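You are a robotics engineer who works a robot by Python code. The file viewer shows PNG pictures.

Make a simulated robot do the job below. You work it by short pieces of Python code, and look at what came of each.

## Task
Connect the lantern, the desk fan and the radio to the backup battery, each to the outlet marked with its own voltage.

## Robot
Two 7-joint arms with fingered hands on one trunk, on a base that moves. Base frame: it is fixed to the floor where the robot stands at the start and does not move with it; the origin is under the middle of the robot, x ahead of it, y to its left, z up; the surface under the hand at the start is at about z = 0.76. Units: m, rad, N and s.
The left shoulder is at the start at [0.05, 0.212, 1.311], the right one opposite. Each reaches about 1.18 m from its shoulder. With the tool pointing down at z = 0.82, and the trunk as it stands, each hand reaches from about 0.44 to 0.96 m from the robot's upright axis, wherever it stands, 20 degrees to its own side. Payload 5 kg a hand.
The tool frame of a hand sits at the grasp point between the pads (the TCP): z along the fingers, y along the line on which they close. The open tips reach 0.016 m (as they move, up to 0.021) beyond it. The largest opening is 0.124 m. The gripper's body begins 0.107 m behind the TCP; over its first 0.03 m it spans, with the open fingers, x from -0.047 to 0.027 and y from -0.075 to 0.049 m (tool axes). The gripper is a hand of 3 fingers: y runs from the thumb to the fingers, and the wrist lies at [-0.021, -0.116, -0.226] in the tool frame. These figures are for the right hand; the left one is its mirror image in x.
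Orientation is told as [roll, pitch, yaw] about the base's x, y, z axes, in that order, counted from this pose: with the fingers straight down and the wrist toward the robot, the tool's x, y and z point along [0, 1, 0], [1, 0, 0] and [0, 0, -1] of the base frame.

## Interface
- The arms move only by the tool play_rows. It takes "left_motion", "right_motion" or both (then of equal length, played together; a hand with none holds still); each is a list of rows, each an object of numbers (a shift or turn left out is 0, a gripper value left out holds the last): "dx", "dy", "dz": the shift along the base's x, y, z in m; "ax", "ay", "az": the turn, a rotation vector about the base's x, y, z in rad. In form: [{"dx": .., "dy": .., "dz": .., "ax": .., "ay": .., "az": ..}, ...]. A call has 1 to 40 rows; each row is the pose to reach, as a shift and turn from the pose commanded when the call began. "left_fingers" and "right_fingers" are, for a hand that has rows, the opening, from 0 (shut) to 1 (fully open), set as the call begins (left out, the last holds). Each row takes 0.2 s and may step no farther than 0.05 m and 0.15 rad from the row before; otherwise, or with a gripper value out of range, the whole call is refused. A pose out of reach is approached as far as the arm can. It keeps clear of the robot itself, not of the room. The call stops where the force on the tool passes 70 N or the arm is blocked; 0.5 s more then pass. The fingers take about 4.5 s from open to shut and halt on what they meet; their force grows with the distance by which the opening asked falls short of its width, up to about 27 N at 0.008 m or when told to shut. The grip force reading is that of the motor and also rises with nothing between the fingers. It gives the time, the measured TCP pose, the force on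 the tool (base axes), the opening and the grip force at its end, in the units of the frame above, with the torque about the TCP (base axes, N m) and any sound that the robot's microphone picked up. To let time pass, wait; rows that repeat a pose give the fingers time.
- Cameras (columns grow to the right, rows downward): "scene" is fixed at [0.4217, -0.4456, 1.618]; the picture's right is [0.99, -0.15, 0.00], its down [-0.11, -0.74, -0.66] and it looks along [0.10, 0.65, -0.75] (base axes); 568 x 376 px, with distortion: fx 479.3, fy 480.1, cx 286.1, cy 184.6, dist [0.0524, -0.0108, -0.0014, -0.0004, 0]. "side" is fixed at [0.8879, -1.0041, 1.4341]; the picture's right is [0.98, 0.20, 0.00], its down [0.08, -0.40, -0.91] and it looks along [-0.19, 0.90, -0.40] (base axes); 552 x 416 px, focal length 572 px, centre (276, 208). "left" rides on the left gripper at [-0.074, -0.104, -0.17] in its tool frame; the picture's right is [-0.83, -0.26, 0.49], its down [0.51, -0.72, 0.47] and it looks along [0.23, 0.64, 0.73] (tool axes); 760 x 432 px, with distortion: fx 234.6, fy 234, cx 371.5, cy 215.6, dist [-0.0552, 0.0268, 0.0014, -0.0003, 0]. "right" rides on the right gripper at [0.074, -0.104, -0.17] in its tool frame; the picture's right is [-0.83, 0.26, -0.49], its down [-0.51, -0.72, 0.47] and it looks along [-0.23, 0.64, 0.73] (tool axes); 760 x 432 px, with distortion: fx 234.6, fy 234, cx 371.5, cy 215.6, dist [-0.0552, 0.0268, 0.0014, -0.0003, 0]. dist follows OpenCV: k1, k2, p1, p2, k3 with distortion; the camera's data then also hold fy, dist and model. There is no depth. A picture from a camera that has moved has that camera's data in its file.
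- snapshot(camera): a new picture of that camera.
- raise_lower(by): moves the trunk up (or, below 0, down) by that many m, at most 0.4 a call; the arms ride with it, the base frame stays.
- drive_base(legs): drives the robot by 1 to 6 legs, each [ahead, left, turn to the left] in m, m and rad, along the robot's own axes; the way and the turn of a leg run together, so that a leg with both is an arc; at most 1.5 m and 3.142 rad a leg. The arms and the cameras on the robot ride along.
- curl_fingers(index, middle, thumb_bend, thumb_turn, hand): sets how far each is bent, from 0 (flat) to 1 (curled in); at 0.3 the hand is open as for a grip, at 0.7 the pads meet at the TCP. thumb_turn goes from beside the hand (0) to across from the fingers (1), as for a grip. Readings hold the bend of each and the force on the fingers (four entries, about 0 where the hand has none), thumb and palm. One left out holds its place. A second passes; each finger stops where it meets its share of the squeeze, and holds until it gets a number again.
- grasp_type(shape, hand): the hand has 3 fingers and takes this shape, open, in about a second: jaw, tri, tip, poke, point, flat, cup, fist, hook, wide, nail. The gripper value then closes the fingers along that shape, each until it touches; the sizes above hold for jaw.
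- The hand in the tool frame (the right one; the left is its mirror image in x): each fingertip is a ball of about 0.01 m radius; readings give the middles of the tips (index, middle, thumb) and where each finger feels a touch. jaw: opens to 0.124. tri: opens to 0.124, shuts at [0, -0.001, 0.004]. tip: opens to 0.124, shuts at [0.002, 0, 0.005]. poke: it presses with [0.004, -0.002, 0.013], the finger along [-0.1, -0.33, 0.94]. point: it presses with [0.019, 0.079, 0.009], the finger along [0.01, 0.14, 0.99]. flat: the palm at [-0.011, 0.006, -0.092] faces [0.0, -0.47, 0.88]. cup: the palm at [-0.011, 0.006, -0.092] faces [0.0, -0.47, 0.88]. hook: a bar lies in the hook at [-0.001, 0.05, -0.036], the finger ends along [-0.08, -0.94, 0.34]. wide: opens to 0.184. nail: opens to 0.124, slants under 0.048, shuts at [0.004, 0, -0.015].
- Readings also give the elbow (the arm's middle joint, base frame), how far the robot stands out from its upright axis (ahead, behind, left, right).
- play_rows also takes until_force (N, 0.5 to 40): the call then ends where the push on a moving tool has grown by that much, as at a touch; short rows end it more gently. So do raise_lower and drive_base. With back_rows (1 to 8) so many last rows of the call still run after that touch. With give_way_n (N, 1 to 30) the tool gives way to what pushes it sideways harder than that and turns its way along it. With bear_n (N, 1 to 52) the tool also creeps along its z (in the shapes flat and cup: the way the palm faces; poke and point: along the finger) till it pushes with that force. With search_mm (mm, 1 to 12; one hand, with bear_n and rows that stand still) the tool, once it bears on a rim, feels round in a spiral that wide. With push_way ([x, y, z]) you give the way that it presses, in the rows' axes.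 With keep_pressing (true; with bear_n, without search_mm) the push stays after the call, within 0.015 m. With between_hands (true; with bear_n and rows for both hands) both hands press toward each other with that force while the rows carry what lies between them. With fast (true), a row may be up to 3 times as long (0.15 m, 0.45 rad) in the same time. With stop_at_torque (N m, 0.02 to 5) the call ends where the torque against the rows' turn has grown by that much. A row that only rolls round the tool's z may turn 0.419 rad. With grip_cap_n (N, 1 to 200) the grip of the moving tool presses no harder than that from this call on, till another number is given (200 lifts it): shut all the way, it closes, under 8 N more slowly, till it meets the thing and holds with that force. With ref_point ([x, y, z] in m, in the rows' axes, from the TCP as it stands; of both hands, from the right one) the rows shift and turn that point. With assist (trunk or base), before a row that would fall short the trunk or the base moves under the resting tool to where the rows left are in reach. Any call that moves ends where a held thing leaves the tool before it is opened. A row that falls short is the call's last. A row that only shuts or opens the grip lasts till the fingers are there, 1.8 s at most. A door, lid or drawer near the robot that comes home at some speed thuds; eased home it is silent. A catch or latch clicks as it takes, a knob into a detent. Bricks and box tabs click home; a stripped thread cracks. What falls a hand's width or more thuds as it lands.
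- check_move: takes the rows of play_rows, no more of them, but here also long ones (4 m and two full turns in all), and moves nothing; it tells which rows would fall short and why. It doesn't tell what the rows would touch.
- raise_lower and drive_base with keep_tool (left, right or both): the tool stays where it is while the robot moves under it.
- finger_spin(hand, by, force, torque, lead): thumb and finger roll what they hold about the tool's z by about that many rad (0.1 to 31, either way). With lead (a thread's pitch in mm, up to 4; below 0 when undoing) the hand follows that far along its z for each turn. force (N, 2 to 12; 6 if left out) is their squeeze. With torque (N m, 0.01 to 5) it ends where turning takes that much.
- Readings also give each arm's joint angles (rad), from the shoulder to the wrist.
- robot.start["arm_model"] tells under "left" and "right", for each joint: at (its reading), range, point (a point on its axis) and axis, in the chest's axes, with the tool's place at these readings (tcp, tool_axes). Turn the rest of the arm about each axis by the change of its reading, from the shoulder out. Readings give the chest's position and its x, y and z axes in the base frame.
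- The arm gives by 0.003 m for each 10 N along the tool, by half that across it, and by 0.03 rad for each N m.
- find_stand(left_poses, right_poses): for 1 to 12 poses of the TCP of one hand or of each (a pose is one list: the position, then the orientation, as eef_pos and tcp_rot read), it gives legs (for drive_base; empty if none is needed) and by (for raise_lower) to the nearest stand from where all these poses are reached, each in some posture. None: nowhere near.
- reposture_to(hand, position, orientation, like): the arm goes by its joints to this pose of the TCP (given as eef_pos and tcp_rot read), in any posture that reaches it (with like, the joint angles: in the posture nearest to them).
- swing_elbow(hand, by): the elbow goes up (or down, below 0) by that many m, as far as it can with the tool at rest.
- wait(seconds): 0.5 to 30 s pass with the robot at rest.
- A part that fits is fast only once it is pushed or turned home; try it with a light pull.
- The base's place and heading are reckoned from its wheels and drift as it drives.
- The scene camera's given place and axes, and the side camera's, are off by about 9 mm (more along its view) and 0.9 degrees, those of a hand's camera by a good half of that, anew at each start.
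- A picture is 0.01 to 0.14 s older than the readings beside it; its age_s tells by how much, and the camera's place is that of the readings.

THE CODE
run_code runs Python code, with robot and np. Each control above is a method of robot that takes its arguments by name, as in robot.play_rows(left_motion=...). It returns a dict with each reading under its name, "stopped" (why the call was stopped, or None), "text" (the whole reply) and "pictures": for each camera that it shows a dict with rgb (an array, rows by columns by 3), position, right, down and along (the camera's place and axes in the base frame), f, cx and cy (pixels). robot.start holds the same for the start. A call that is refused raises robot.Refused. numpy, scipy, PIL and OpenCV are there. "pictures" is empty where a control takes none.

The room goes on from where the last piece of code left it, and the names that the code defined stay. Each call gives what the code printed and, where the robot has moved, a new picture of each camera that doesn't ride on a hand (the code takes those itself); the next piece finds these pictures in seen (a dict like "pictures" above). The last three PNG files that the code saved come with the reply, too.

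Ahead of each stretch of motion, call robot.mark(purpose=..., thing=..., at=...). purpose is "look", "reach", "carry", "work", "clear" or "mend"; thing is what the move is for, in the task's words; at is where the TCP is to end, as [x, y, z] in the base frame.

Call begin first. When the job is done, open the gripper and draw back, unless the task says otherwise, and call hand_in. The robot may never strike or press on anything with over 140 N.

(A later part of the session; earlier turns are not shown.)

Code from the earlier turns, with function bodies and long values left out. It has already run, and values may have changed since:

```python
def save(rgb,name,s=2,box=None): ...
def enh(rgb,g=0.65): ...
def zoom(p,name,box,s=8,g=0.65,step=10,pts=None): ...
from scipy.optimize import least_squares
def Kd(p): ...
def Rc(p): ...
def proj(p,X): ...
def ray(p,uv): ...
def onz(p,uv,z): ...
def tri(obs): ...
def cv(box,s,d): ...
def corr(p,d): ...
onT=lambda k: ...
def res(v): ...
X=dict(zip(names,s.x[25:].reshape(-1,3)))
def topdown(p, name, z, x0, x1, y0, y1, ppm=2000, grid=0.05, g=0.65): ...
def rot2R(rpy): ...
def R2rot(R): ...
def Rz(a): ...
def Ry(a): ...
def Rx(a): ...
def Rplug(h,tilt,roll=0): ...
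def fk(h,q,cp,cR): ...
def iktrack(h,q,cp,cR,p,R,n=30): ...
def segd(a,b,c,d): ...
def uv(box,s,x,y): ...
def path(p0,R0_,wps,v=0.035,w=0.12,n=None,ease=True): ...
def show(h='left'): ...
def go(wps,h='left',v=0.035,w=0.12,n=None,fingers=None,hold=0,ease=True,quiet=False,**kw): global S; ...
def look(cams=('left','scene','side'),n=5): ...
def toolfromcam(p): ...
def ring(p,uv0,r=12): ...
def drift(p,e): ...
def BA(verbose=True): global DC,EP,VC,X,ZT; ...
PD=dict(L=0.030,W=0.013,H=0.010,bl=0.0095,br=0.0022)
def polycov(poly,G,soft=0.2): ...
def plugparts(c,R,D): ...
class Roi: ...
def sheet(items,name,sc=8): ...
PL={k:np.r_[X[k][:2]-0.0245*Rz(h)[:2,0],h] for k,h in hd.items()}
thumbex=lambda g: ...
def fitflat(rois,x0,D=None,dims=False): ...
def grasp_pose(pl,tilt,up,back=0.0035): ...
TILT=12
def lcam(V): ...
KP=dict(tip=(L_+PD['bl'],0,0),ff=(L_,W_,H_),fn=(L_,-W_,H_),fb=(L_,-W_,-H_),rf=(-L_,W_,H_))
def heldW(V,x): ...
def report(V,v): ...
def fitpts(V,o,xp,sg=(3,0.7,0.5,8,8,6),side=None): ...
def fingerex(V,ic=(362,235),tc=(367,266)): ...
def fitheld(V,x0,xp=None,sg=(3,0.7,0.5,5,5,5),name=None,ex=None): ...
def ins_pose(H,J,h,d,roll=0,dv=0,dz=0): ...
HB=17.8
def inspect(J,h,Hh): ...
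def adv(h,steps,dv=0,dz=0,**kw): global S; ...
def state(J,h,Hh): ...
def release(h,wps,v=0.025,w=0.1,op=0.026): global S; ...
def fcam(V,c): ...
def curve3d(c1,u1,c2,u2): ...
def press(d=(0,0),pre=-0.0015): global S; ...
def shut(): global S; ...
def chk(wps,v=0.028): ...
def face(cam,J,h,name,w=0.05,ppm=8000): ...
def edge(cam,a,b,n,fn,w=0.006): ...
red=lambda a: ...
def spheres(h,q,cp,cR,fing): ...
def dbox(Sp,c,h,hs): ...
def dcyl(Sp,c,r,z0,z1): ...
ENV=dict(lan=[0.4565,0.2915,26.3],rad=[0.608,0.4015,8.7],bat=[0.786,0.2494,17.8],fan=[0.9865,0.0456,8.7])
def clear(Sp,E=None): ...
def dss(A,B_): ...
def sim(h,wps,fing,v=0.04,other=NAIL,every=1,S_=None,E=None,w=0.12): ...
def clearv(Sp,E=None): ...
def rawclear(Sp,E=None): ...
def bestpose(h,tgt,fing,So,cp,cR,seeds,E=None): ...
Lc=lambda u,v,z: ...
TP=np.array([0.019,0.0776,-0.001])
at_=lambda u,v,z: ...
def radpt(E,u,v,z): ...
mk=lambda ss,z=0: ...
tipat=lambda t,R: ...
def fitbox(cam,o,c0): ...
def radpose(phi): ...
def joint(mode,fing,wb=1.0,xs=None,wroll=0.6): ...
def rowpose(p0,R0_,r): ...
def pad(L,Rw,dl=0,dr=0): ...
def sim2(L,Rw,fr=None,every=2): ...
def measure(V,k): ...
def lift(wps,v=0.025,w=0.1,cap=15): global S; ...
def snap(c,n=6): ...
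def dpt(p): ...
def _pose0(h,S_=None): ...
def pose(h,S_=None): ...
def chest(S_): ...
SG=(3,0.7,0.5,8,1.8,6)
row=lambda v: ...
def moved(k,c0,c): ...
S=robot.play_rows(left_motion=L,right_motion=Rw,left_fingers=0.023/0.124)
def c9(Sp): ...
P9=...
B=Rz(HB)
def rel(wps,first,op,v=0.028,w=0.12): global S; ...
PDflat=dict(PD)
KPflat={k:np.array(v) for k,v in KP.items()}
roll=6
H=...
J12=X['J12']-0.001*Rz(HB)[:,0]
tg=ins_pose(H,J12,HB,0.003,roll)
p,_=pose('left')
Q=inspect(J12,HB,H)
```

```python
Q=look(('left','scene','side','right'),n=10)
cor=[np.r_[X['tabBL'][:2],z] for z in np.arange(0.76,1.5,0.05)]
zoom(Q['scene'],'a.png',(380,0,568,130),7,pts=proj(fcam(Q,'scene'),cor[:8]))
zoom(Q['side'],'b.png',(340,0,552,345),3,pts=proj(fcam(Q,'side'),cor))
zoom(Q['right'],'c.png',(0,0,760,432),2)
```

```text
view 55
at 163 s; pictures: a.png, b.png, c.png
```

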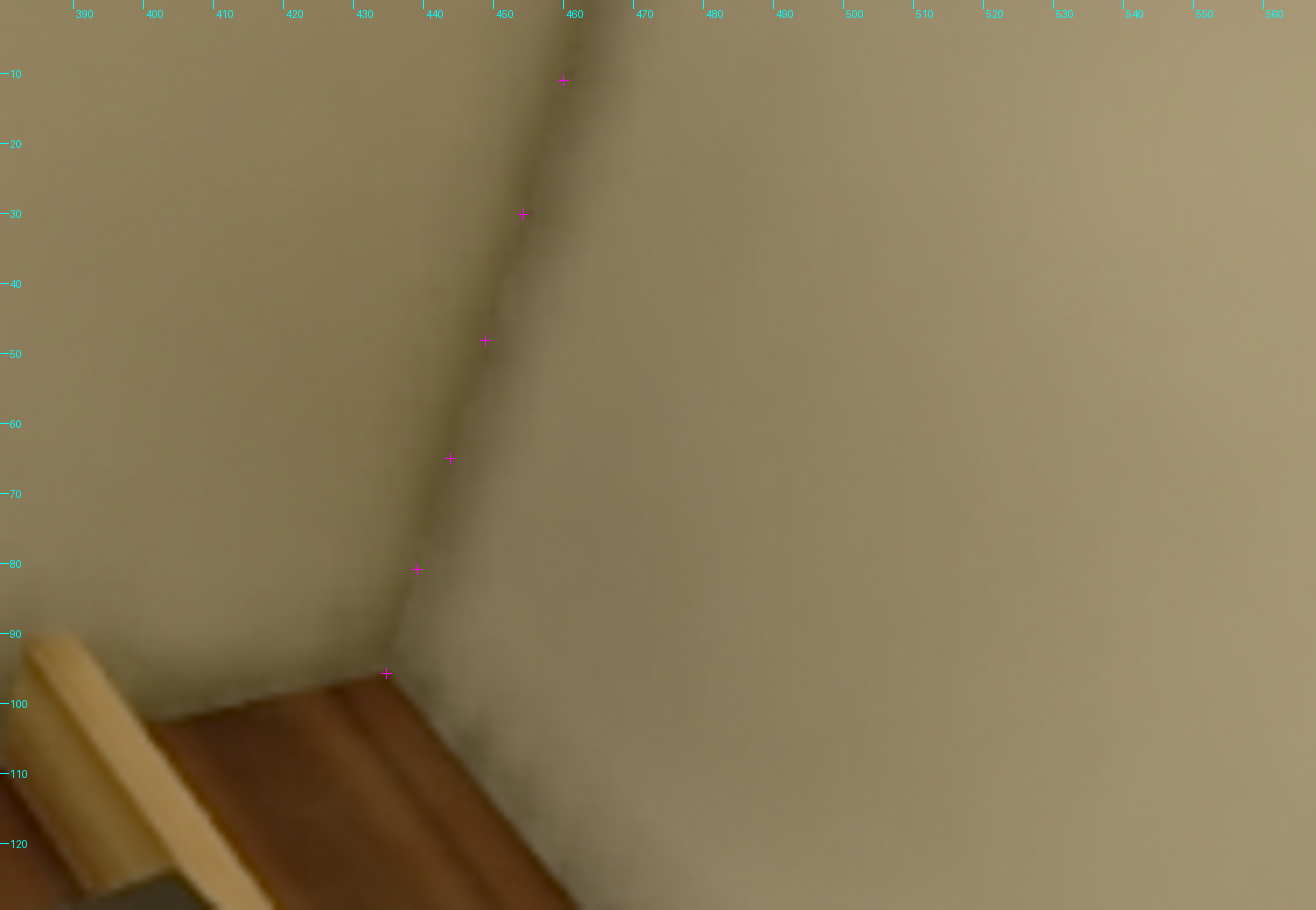

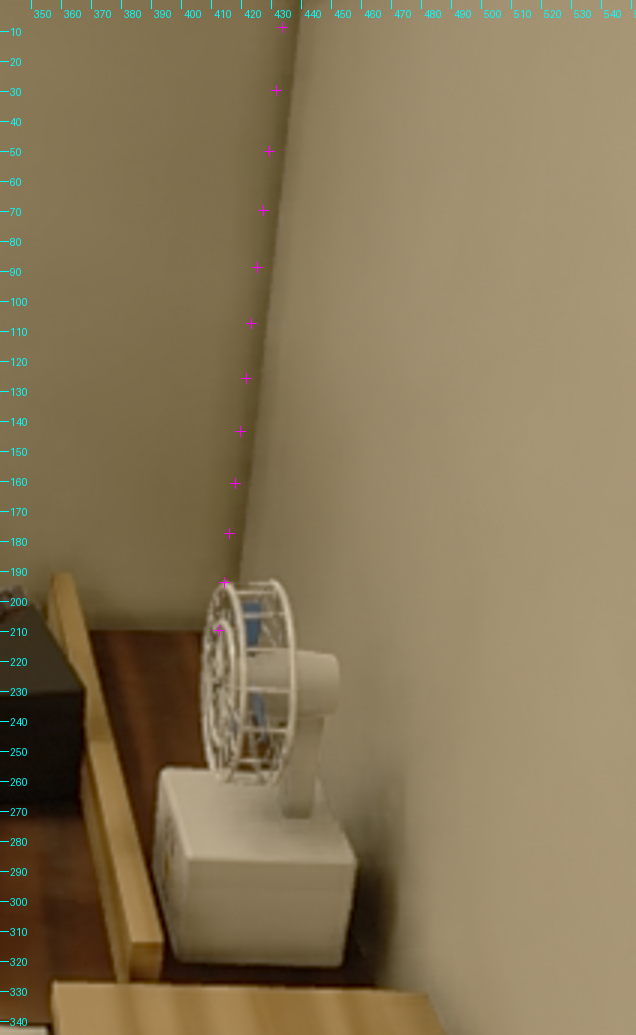

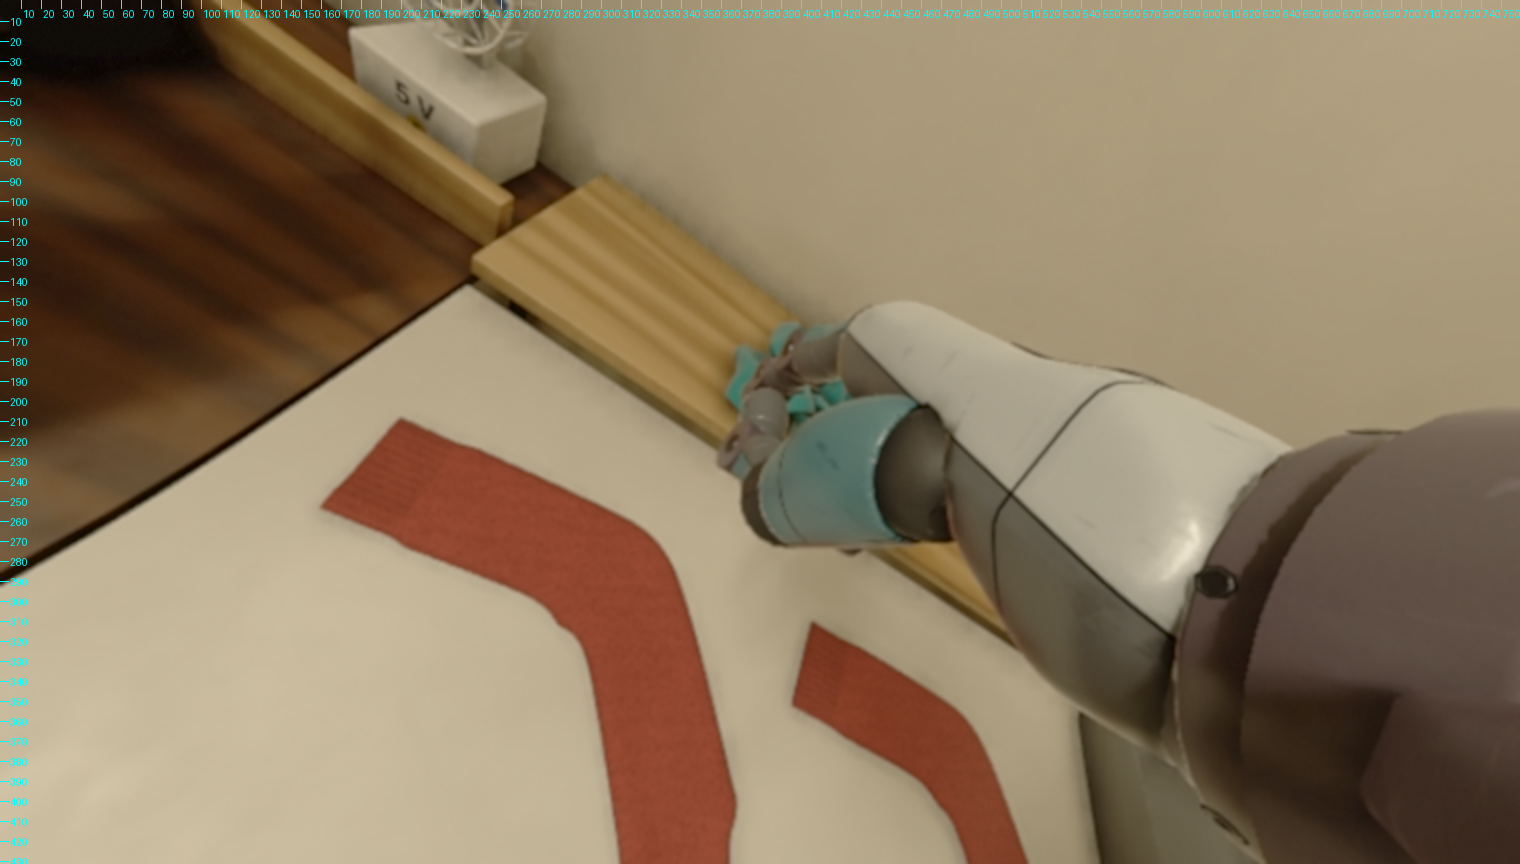

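```python
PD.update(PDflat)
for k,v in KPflat.items(): KP[k]=v
def ray2d(cam,uv_):
    a=onz(cam,uv_,1.0);return np.array(cam['position'][:2]),np.array(a).ravel()[:2]-np.array(cam['position'][:2])
cs=fcam(Q,'side');cc=fcam(Q,'scene')
g_=Q['side']['rgb'].astype(float).mean(2)
obs=[]
for v in range(40,190,15):
    u0=int(np.interp(v,[10,190],[439,419]));pr_=g_[v-1:v+2,u0-6:u0+8].mean(0);d=np.diff(pr_);i=d.argmax();w=np.clip(d[max(i-1,0):i+2],0,None)
    obs.append((u0-6+0.5+np.sum(w*np.arange(max(i-1,0),i+2))/w.sum(),v))
def res(x):
    r=[]
    for cam,ob in((cs,obs),(cc,[(435.3,92),(438.8,81),(443.8,65),(449.2,48)])):
        l=proj(cam,[np.r_[x,z] for z in np.linspace(1.3,0.7,30)])
        r+=[np.interp(v,l[:,1],l[:,0])-u_ for u_,v in ob]
    return np.array(r)
s_=least_squares(res,X['tabBL'][:2]);print(s_.x,np.round(s_.fun,1),'wall gap (back,left)',(Rz(8.7).T@np.r_[s_.x-X['tabBL'][:2],0])[:2])
U=Rz(8.7)[:,0];Vv=Rz(8.7)[:,1]
print({k:round(float(X[k]@U),4) for k in X if k.startswith(('f','rail','tab'))},'wall',np.r_[s_.x,0]@U)
topdown(cc,'a.png',0.7655,0.5,0.76,-0.12,0.1,ppm=4000,grid=0.02)
zoom(Q['side'],'b.png',(365,180,485,335),7)
```

```text
[0.9951 0.5719] [ 0.2 -0.   0.1 -0.1  0.   0.1 -0.3 -0.  -0.1 -0.   0.4  0.2 -0.1 -0.4] wall gap (back,left) [0.0196 0.0251]
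{'fBbn': 1.0401, 'fBfn': 0.9322, 'fTbn': 1.0362, 'fTff': 0.9279, 'fTfn': 0.9282, 'railBfn': 0.8844, 'railTbf': 0.9052, 'railTbn': 0.9055, 'railTff': 0.8853, 'railTfn': 0.8879, 'tabBL': 1.0505, 'tabFL': 0.4107, 'fTbf': 1.0343} wall 1.07018332810071
at 163 s; pictures: a.png, b.png
```

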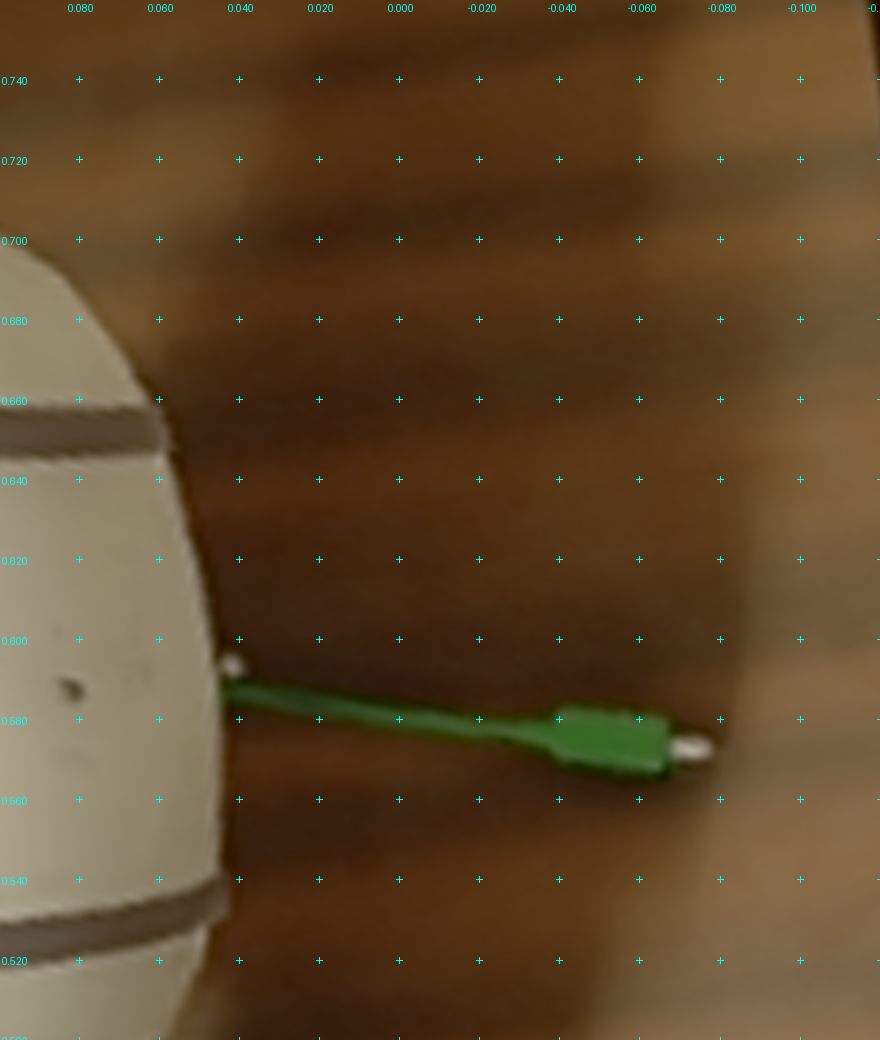

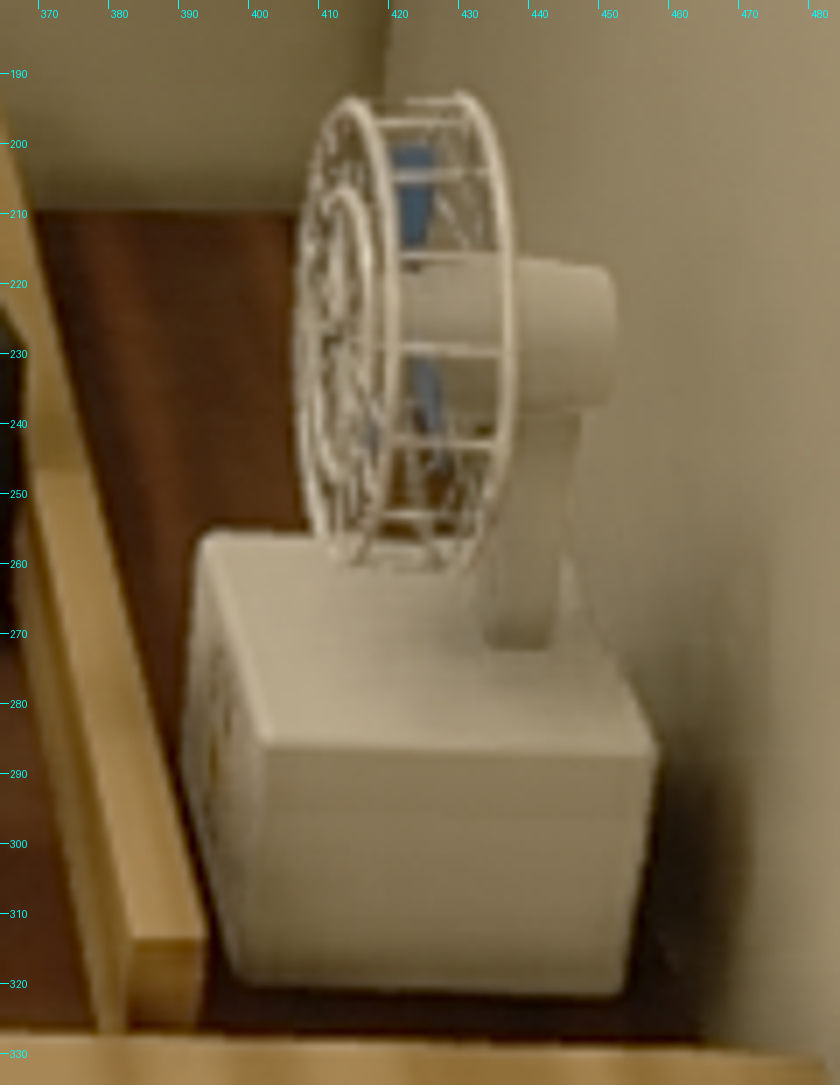

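```python
def clear(Sp,E=None):
    E=E or ENV;o={}
    at=lambda k,x,y,z:np.r_[np.array(E[k][:2])+Rz(E[k][2])[:2,:2]@[x,y],z]
    o['lan']=np.min([dbox(Sp,at('lan',0,0,0.8015),E['lan'][2],[.05,.05,.0415]),dcyl(Sp,at('lan',0,0,0),.042,.84,.95),dcyl(Sp,at('lan',0,0,0),.047,.945,.965),dbox(Sp,at('lan',0,0,0.985),E['lan'][2],[.004,.046,.022])],0)
    o['rad']=np.minimum(dbox(Sp,at('rad',0,0,0.819),E['rad'][2],[.044,.075,.059]),dbox(Sp,at('rad',0,0,0.892),E['rad'][2],[.005,.06,.016]))
    o['ant']=dcyl(Sp,at('rad',.026,-.056,0),.006,.87,1.028)
    o['bat']=dbox(Sp,at('bat',0,0,0.809),E['bat'][2],[.054,.084,.049])
    o['fan']=dbox(Sp,at('fan',0,0,0.802),E['fan'][2],[.054,.06,.042])
    o['cage']=np.minimum(dbox(Sp,at('fan',-0.012,0,0.937),E['fan'][2],[.022,.068,.068]),dbox(Sp,at('fan',0.022,0,0.9),E['fan'][2],[.018,.02,.058]))
    l=(Sp[:,:3]-[0.9951,0.5719,0.76])@Rz(8.7)
    o['wallL']=-l[:,1]-Sp[:,3];o['wallB']=-l[:,0]-Sp[:,3];o['tab']=dbox(Sp,np.array([0.9795,0.5441,0.38])+Rz(8.7)@[-0.32,-0.75,0],8.7,[.32,.75,.38])
    o['rail']=dbox(Sp,0.8955*U+0.084*Vv+[0,0,0.7885],8.7,[.010,.306,.0285])
    o['shelf']=dbox(Sp,0.95*U-0.6*Vv+[0,0,0.80],8.7,[.12,.35,.04])
    return {k:(round(float(v.min()),4),int(v.argmin())) for k,v in o.items() if v.min()<0.05}
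FAN0=list(ENV['fan']);vf=np.r_[FAN0[:2],0]@Vv;print(vf,TP,X['railTfn']@Vv,X['railTff']@Vv)
fp=lambda u,v,z:u*U+v*Vv+[0,0,z]
Rf=rot2R(np.radians([0,8,12]))
pr,Rr=pose('right');p0,R0_=pose('left')
wr=[tipat(fp(0.88,vf-0.07,0.92),rot2R(np.radians([0,6,12]))),tipat(fp(0.9165,vf,0.862),Rf)]
TL=6
PL['gB']=np.array([0.5743,-0.0545,-97.0])
gp=grasp_pose(PL['gB']+[0,0,3],TL,0.04,back=0.02)
first=B@[-0.002,-0.001,0.019]
wl=[(p0+B@[-0.03,-0.02,0.045],Rplug(8,TILT,4)),((0.63,0.05,0.83),Rplug(-45,9)),gp]
L=[{},{},{},row(first*0.4),row(first)]+[dict(r,dx=r['dx']+first[0],dy=r['dy']+first[1],dz=r['dz']+first[2]) for r in path(p0+first,R0_,wl,0.03,0.13)]
Rw=path(pr,Rr,wr,0.032,0.12)
L,Rw=pad(L,Rw,dr=max(0,len(L)-len(Rw)))
ok=sim2(L,Rw,every=1)
```

```text
-0.10414347793540579 [ 0.019   0.0776 -0.001 ] -0.2215408863618073 0.38970774830901633
0 e 0.000 0.000 L {'bat': (0.0058, 20), 'tab': (0.0338, 16)} R {} (0.312, (26, 2))
1 e 0.000 0.000 L {'bat': (0.0058, 20), 'tab': (0.0339, 16)} R {} (0.306, (26, 2))
2 e 0.000 0.000 L {'bat': (0.0058, 20), 'tab': (0.0339, 16)} R {} (0.302, (26, 2))
3 e 0.000 0.000 L {'bat': (0.0066, 20), 'tab': (0.0415, 16)} R {} (0.297, (26, 2))
4 e 0.000 0.000 L {'bat': (0.0078, 20)} R {} (0.29, (26, 2))
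5 e 0.000 0.000 L {'bat': (0.012, 20)} R {} (0.286, (26, 2))
6 e 0.000 0.000 L {'bat': (0.0205, 20)} R {} (0.281, (26, 2))
7 e 0.000 0.000 L {'bat': (0.0312, 20)} R {} (0.271, (26, 2))
8 e 0.000 0.000 L {'bat': (0.0417, 19)} R {} (0.247, (0, 2))
9 e 0.000 0.000 L {'bat': (0.0499, 19)} R {} (0.213, (0, 2))
10 e 0.000 0.000 L {} R {} (0.186, (0, 2))
11 e 0.000 0.000 L {} R {} (0.166, (0, 2))
12 e 0.000 0.000 L {} R {} (0.135, (2, 2))
13 e 0.000 0.000 L {} R {} (0.113, (2, 2))
14 e 0.000 0.000 L {} R {} (0.107, (2, 2))
15 e 0.000 0.000 L {} R {} (0.116, (2, 2))
16 e 0.000 0.000 L {} R {} (0.137, (2, 2))
17 e 0.000 0.000 L {} R {} (0.165, (2, 2))
18 e 0.000 0.000 L {} R {} (0.179, (0, 2))
19 e 0.000 0.000 L {} R {'cage': (0.0462, 17)} (0.184, (11, 13))
20 e 0.000 0.000 L {'tab': (0.048, 21)} R {'fan': (0.0402, 17), 'cage': (0.0347, 17)} (0.191, (11, 13))
21 e 0.000 0.000 L {'tab': (0.0423, 21)} R {'fan': (0.0202, 17), 'cage': (0.0257, 17), 'rail': (0.0432, 17)} (0.194, (10, 2))
22 e 0.000 0.000 L {'tab': (0.0393, 21)} R {'fan': (0.0104, 17), 'cage': (0.0223, 17), 'rail': (0.0354, 17)} (0.197, (10, 2))
[ 0.39  0.39 -0.38  2.14  0.39 -1.34  0.21] [ 1.63  0.37 -1.57  1.41 -2.31  1.26 -1.85]
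23 ['every row is in reach']
at 163 s; pictures: scene, side
```

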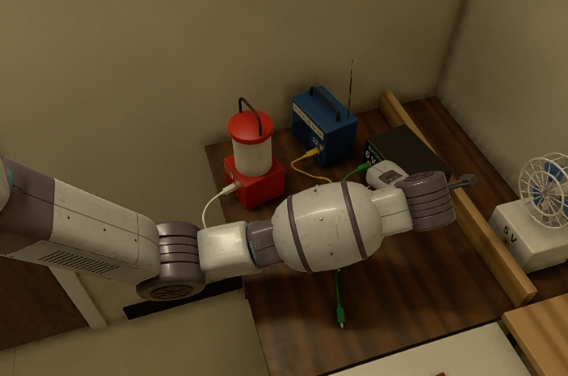

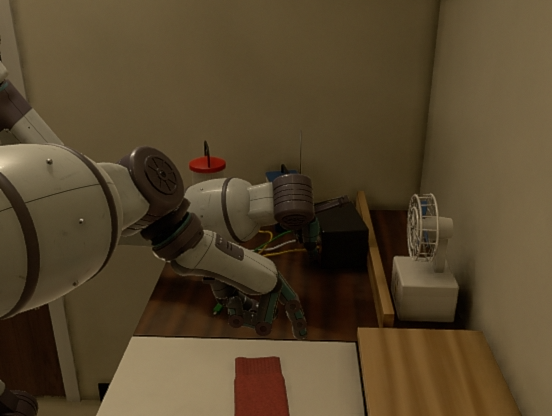

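```python
robot.mark(purpose='reach',thing='desk fan',at=list(map(float,wr[-1][0])))
S=robot.play_rows(left_motion=L,right_motion=Rw,left_fingers=0.023/0.124);show();show('right')
Q=look(('left','scene','side','right'))
pr,Rr=pose('right');tp=pr+Rr@np.array(S['right_fingertips'][0]);print('tip u,v,z',tp@U,tp@Vv,tp[2])
zoom(Q['side'],'a.png',(340,190,470,335),7,pts=proj(fcam(Q,'side'),[tp,fp(0.9055,vf,0.817),fp(0.9285,vf,0.844),fp(0.9285,vf,0.80)]))
zoom(Q['right'],'b.png',(180,60,560,330),3)
zoom(Q['left'],'c.png',(0,0,760,432),2)
```

```text
t 169.2 stop None pos [ 0.5701 -0.0335  0.7938] rot [-0.108 -0.006 -0.063] F [-0.8, -0.1, -0.5] M [0.0, 0.02, 0.0] open 0.0239 grip 0.0 [0.0, 0.0, 0.0, 0.1, 0.0, 0.0]
   tips [[-0.0055, 0.022, -0.0144], [0.0123, -0.0041, -0.0568], [-0.0034, -0.0223, -0.0175]] q [ 0.539  0.646 -0.642  2.147  0.445 -1.206  0.51 ] elbow [0.0711 0.2193 0.927 ]
    left joints allow a turn about the tool's z of : [4.014, -1.92]
    right joints allow a turn about the tool's z of : [1.745, -0.873]
    stops so far : 1
t 169.2 stop None pos [0.8492 0.0043 0.8725] rot [0.001 0.136 0.215] F [-0.5, 0.5, -0.2] M [-0.03, -0.01, 0.0] open 0.1189 grip 0.1 [0.1, 0.0, 0.0, 0.0, 0.0, 0.1]
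   tips [[0.0181, 0.0767, -0.0002], [-0.0141, -0.0093, -0.0687], [0.0229, 0.0366, -0.0326]] q [ 1.63   0.363 -1.566  1.403 -2.313  1.257 -1.857] elbow [ 0.656  -0.4569  1.18  ]
    left joints allow a turn about the tool's z of : [4.014, -1.92]
    right joints allow a turn about the tool's z of : [1.745, -0.873]
    stops so far : 1
view 56
tip u,v,z 0.9166771462066033 -0.10349792443385505 0.8623170122039087
at 169 s; pictures: scene, side, a.png, b.png, c.png
```

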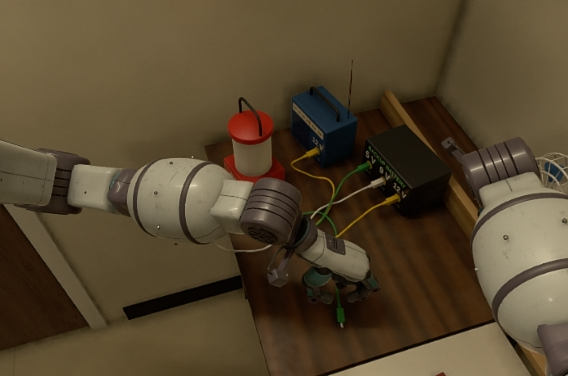

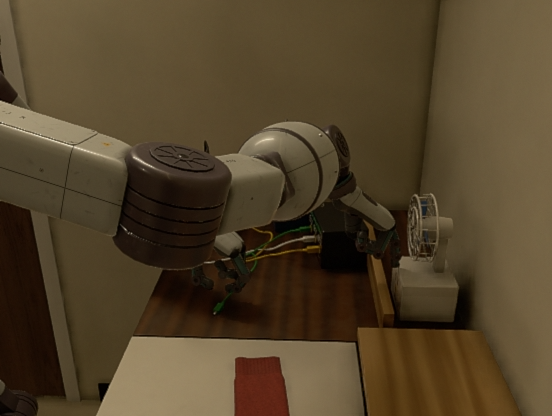

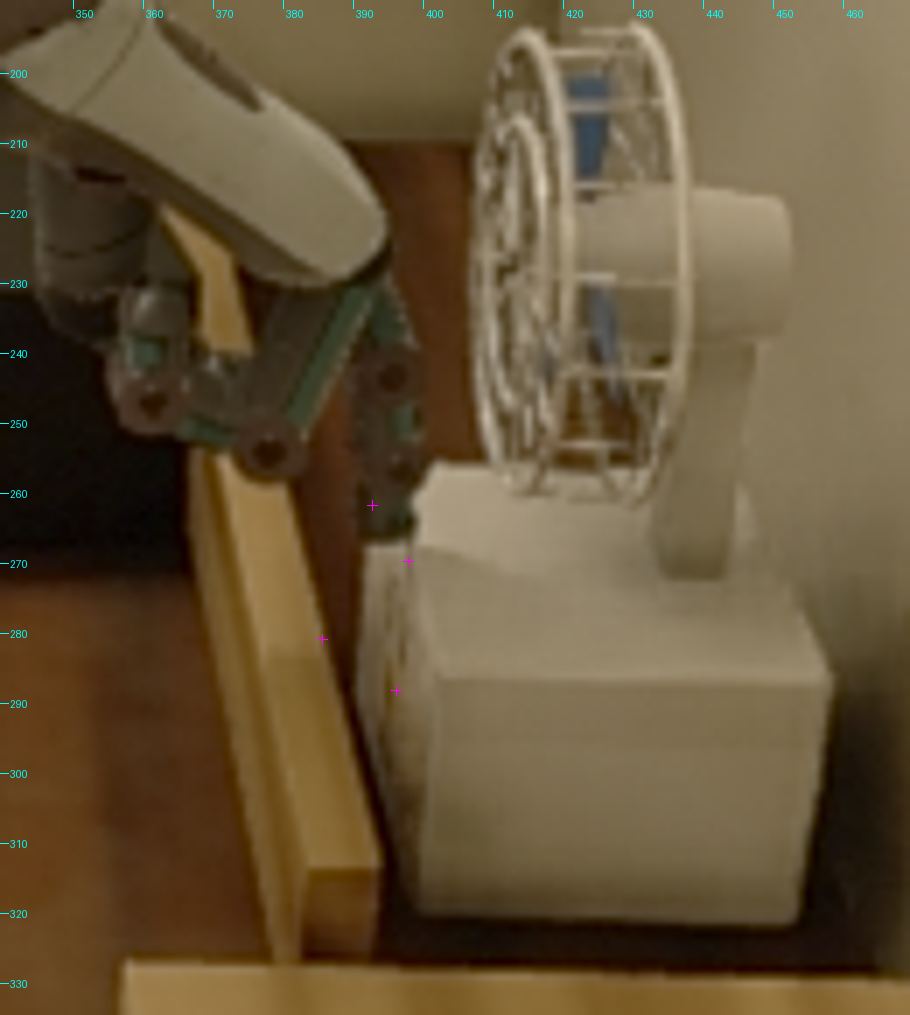

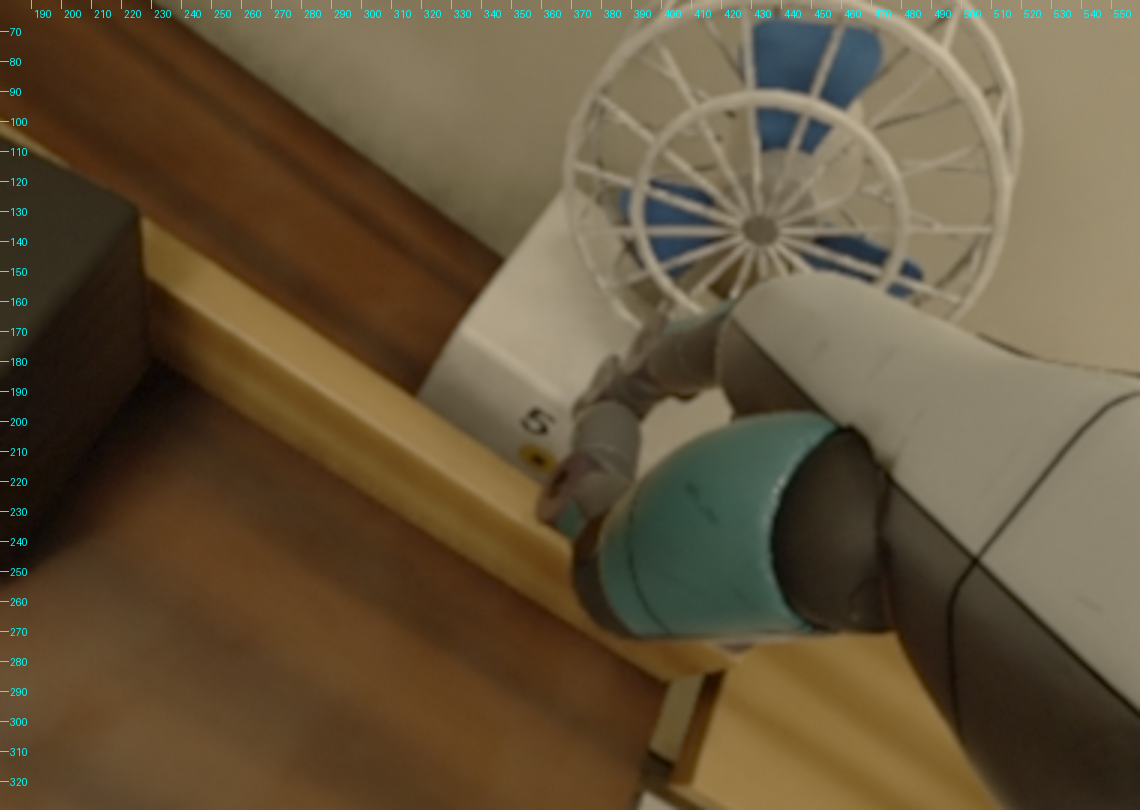

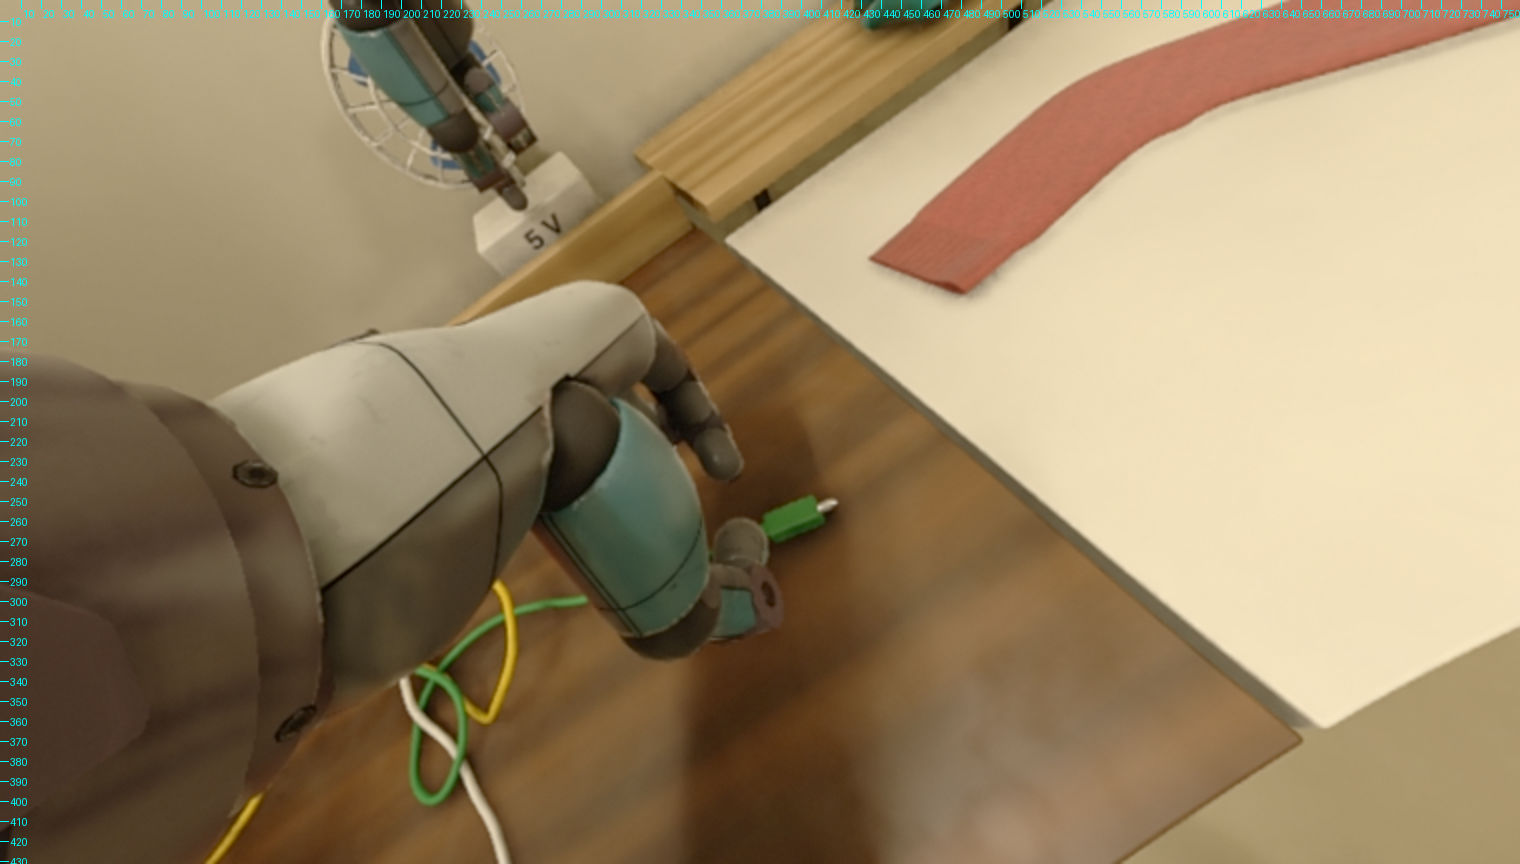

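```python
cs=fcam(Q,'side')
pts=[tp+U*0.0038+0.009*(np.cos(a)*U+np.sin(a)*np.array(cs['down'])) for a in np.linspace(0,np.pi,7)]
zoom(Q['side'],'a.png',(365,235,420,305),15,pts=proj(cs,pts+[fp(0.9055,vf,0.817),fp(0.9285,vf,0.844),fp(0.9285,vf,0.80)]))
zoom(Q['left'],'b.png',(220,60,320,150),10,pts=proj(lcam(Q),[tp+U*0.0038,fp(0.9285,vf,0.844),fp(0.9285,vf+.059,0.844),fp(0.9285,vf-.059,0.844)]))
```

```text
at 169 s; pictures: a.png, b.png
```

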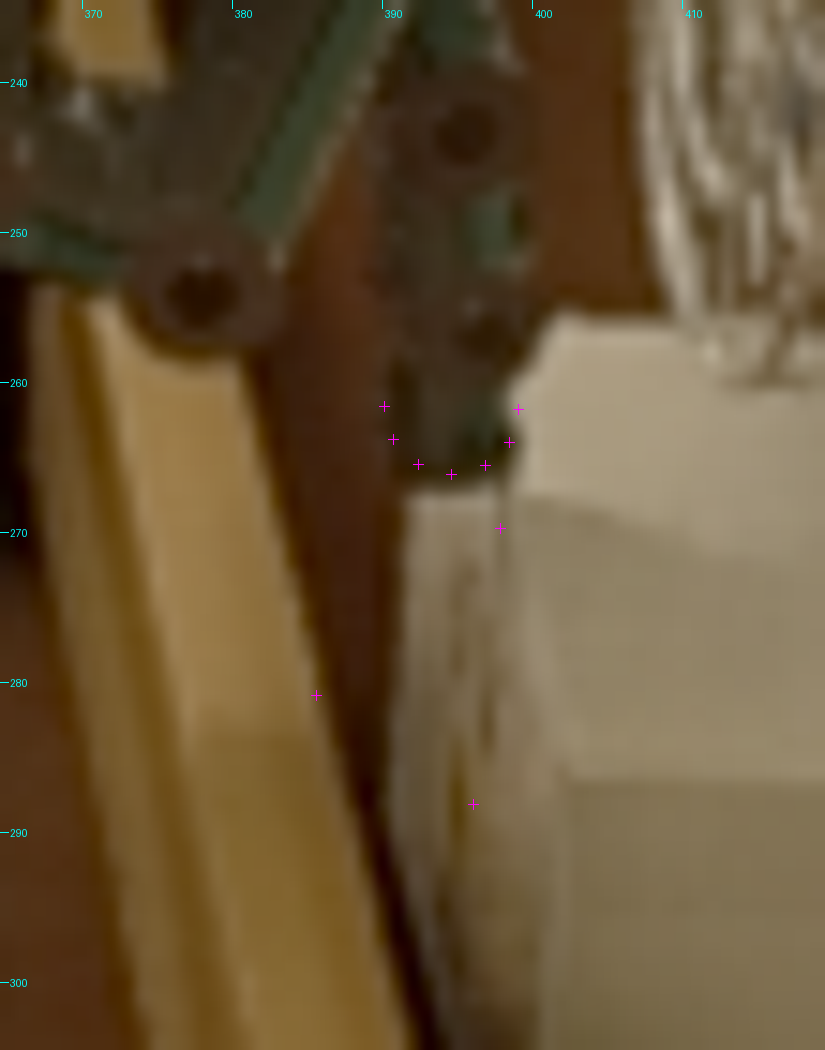

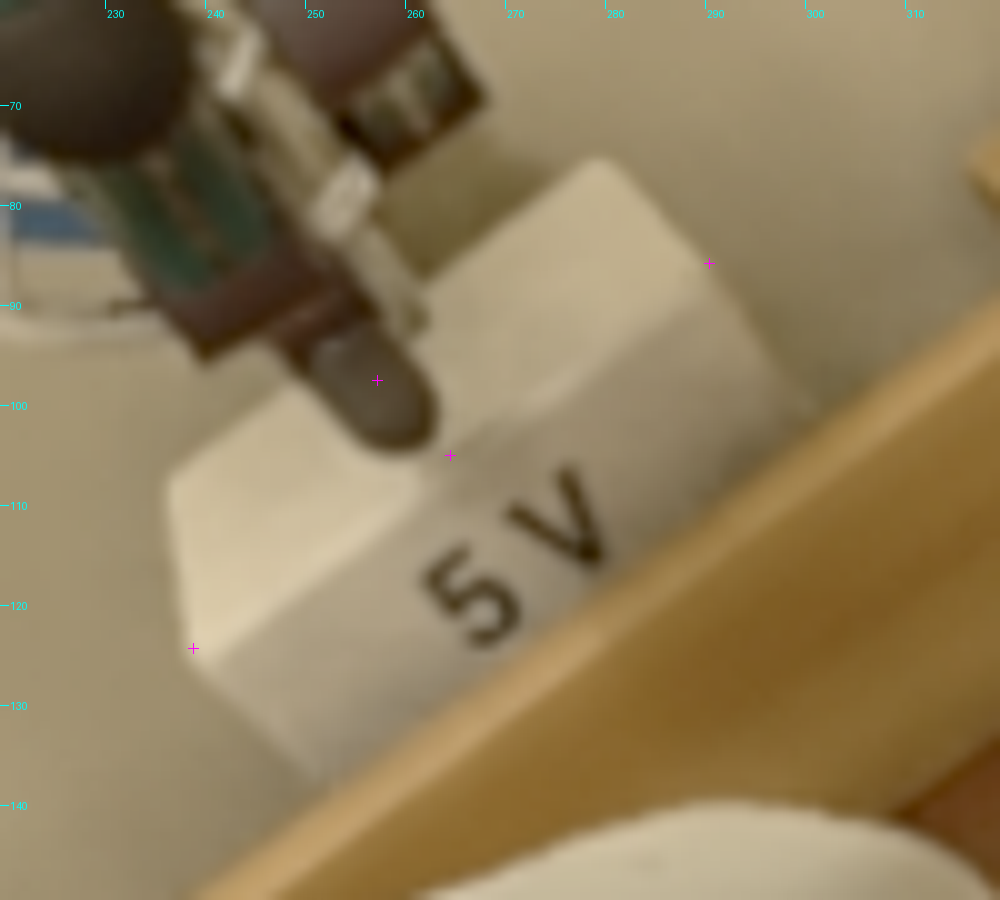

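```python
pr,Rr=pose('right')
t1=pr-U*0.0048+[0,0,-0.011];t2=pr-U*0.0048+[0,0,-0.062]
robot.mark(purpose='reach',thing='desk fan',at=list(map(float,t2)))
go([(t1,Rr),(t2,Rr)],h='right',v=0.008,until_force=5)
print(S.get('right_touch'))
Q=look(('left','side'));cs=fcam(Q,'side')
zoom(Q['side'],'a.png',(340,190,490,335),7)
zoom(Q['left'],'b.png',(210,40,330,160),8)
```

```text
t 172.4 stop None pos [0.8439 0.0039 0.8095] rot [0.002 0.132 0.213] F [1.1, 0.2, 0.5] M [0.04, -0.06, -0.02] open 0.0 grip 0.0 [2.7, 0.0, 0.0, 0.1, 0.1, 0.0]
   tips [[0.0189, 0.0786, -0.0013], [-0.0141, -0.0093, -0.0687], [0.0229, 0.0366, -0.0326]] q [ 1.566  0.342 -1.6    1.349 -2.372  1.185 -1.827] elbow [ 0.6479 -0.4524  1.1499]
    right_touch : [[0.0188, 0.0712, -0.0202], None, None]
    right joints allow a turn about the tool's z of : [1.571, -0.873]
    stops so far : 1
[[0.0188, 0.0712, -0.0202], None, None]
view 57
at 172 s; pictures: scene, side, a.png, b.png
```

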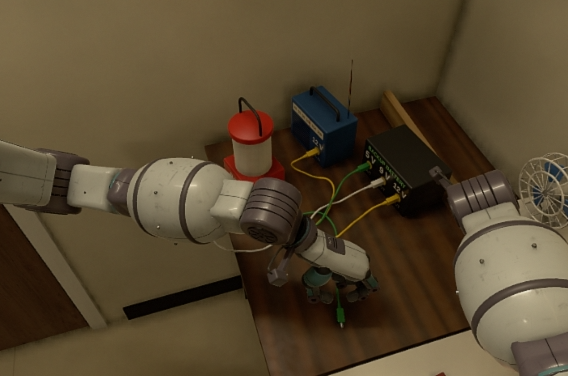

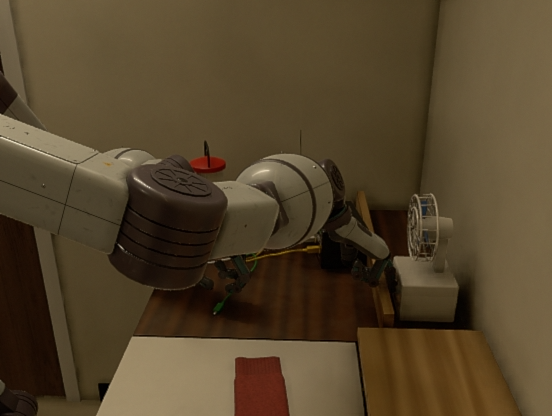

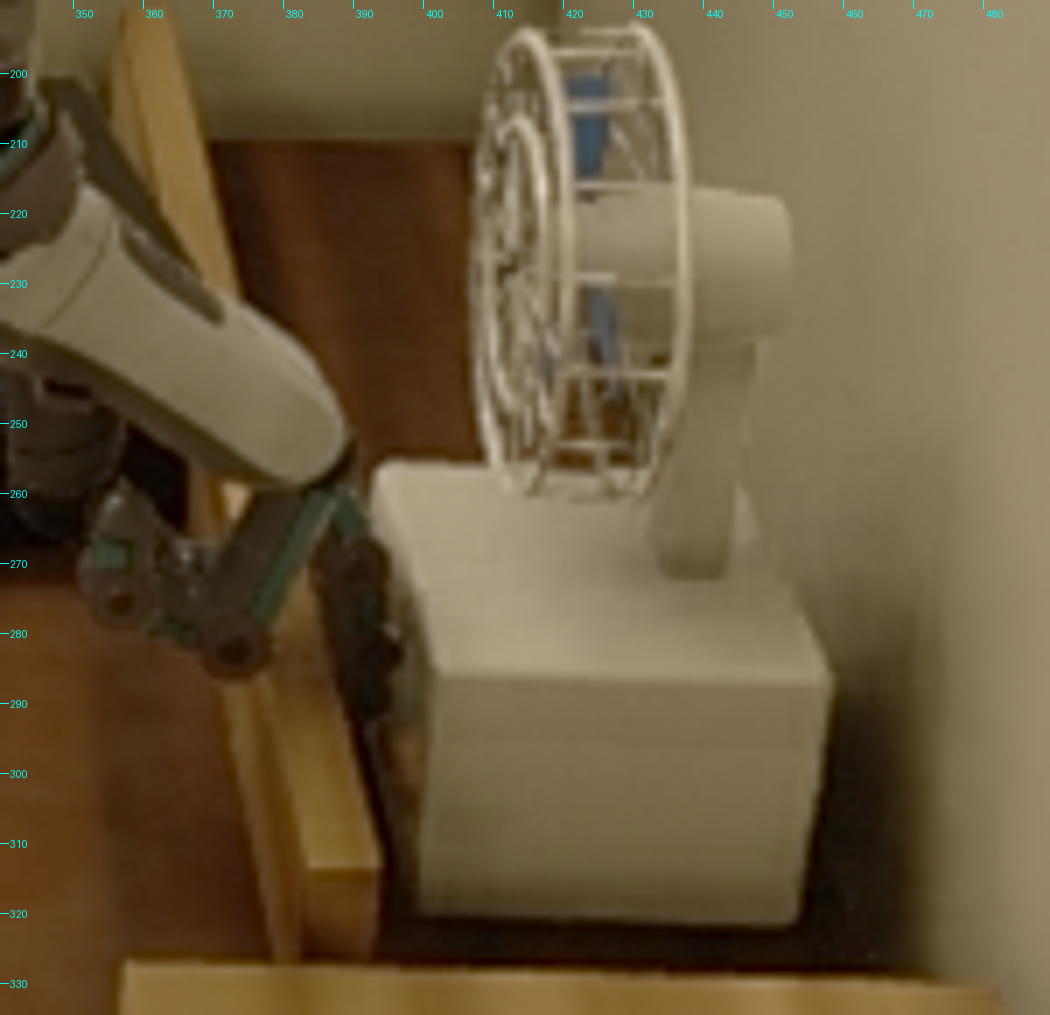

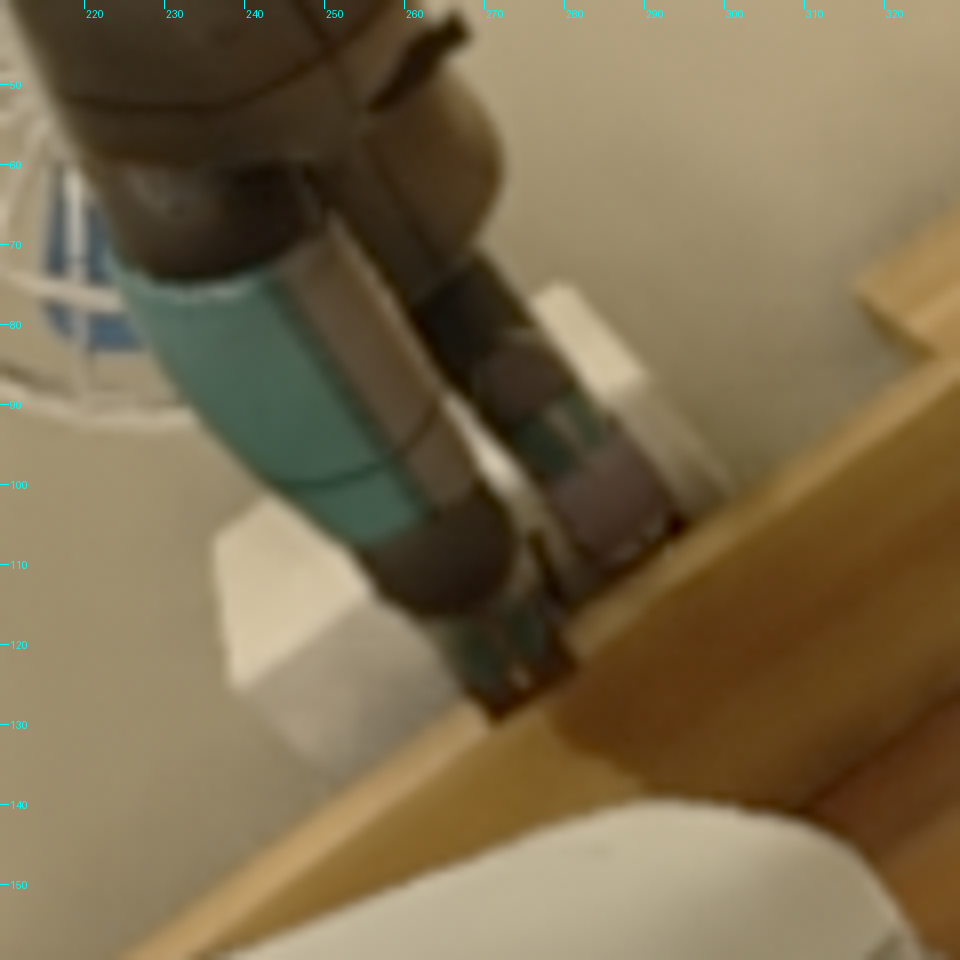

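```python
pr,Rr=pose('right');PUSH0=pr.copy()
robot.mark(purpose='work',thing='slide the desk fan back to free its jack',at=list(map(float,pr+U*0.04)))
go([(pr+U*0.028,Rr)],h='right',v=0.005,until_force=12)
print(S.get('right_touch'))
Q=look(('left','side','scene'));cs=fcam(Q,'side')
fk_=['fTfn','fTbn','fTff','fBfn','fBbn']
zoom(Q['side'],'a.png',(340,180,490,335),7,pts=proj(cs,[X[k]+U*0.02 for k in fk_]))
```

```text
t 174.3 stop None pos [0.8702 0.0058 0.8098] rot [-0.001  0.136  0.219] F [-5.3, 0.1, -0.4] M [-0.06, 0.01, 0.12] open 0.0 grip 0.2 [5.8, 0.0, 0.0, 0.1, 0.1, 0.1]
   tips [[0.0189, 0.0786, -0.0013], [-0.0141, -0.0093, -0.0687], [0.0229, 0.0366, -0.0326]] q [ 1.574  0.318 -1.595  1.264 -2.34   1.148 -1.892] elbow [ 0.6483 -0.4401  1.1544]
    right_touch : [[0.0174, 0.0851, -0.0208], None, None]
    right joints allow a turn about the tool's z of : [1.396, -0.698]
    stops so far : 1
[[0.0174, 0.0851, -0.0208], None, None]
view 58
at 174 s; pictures: scene, side, a.png
```

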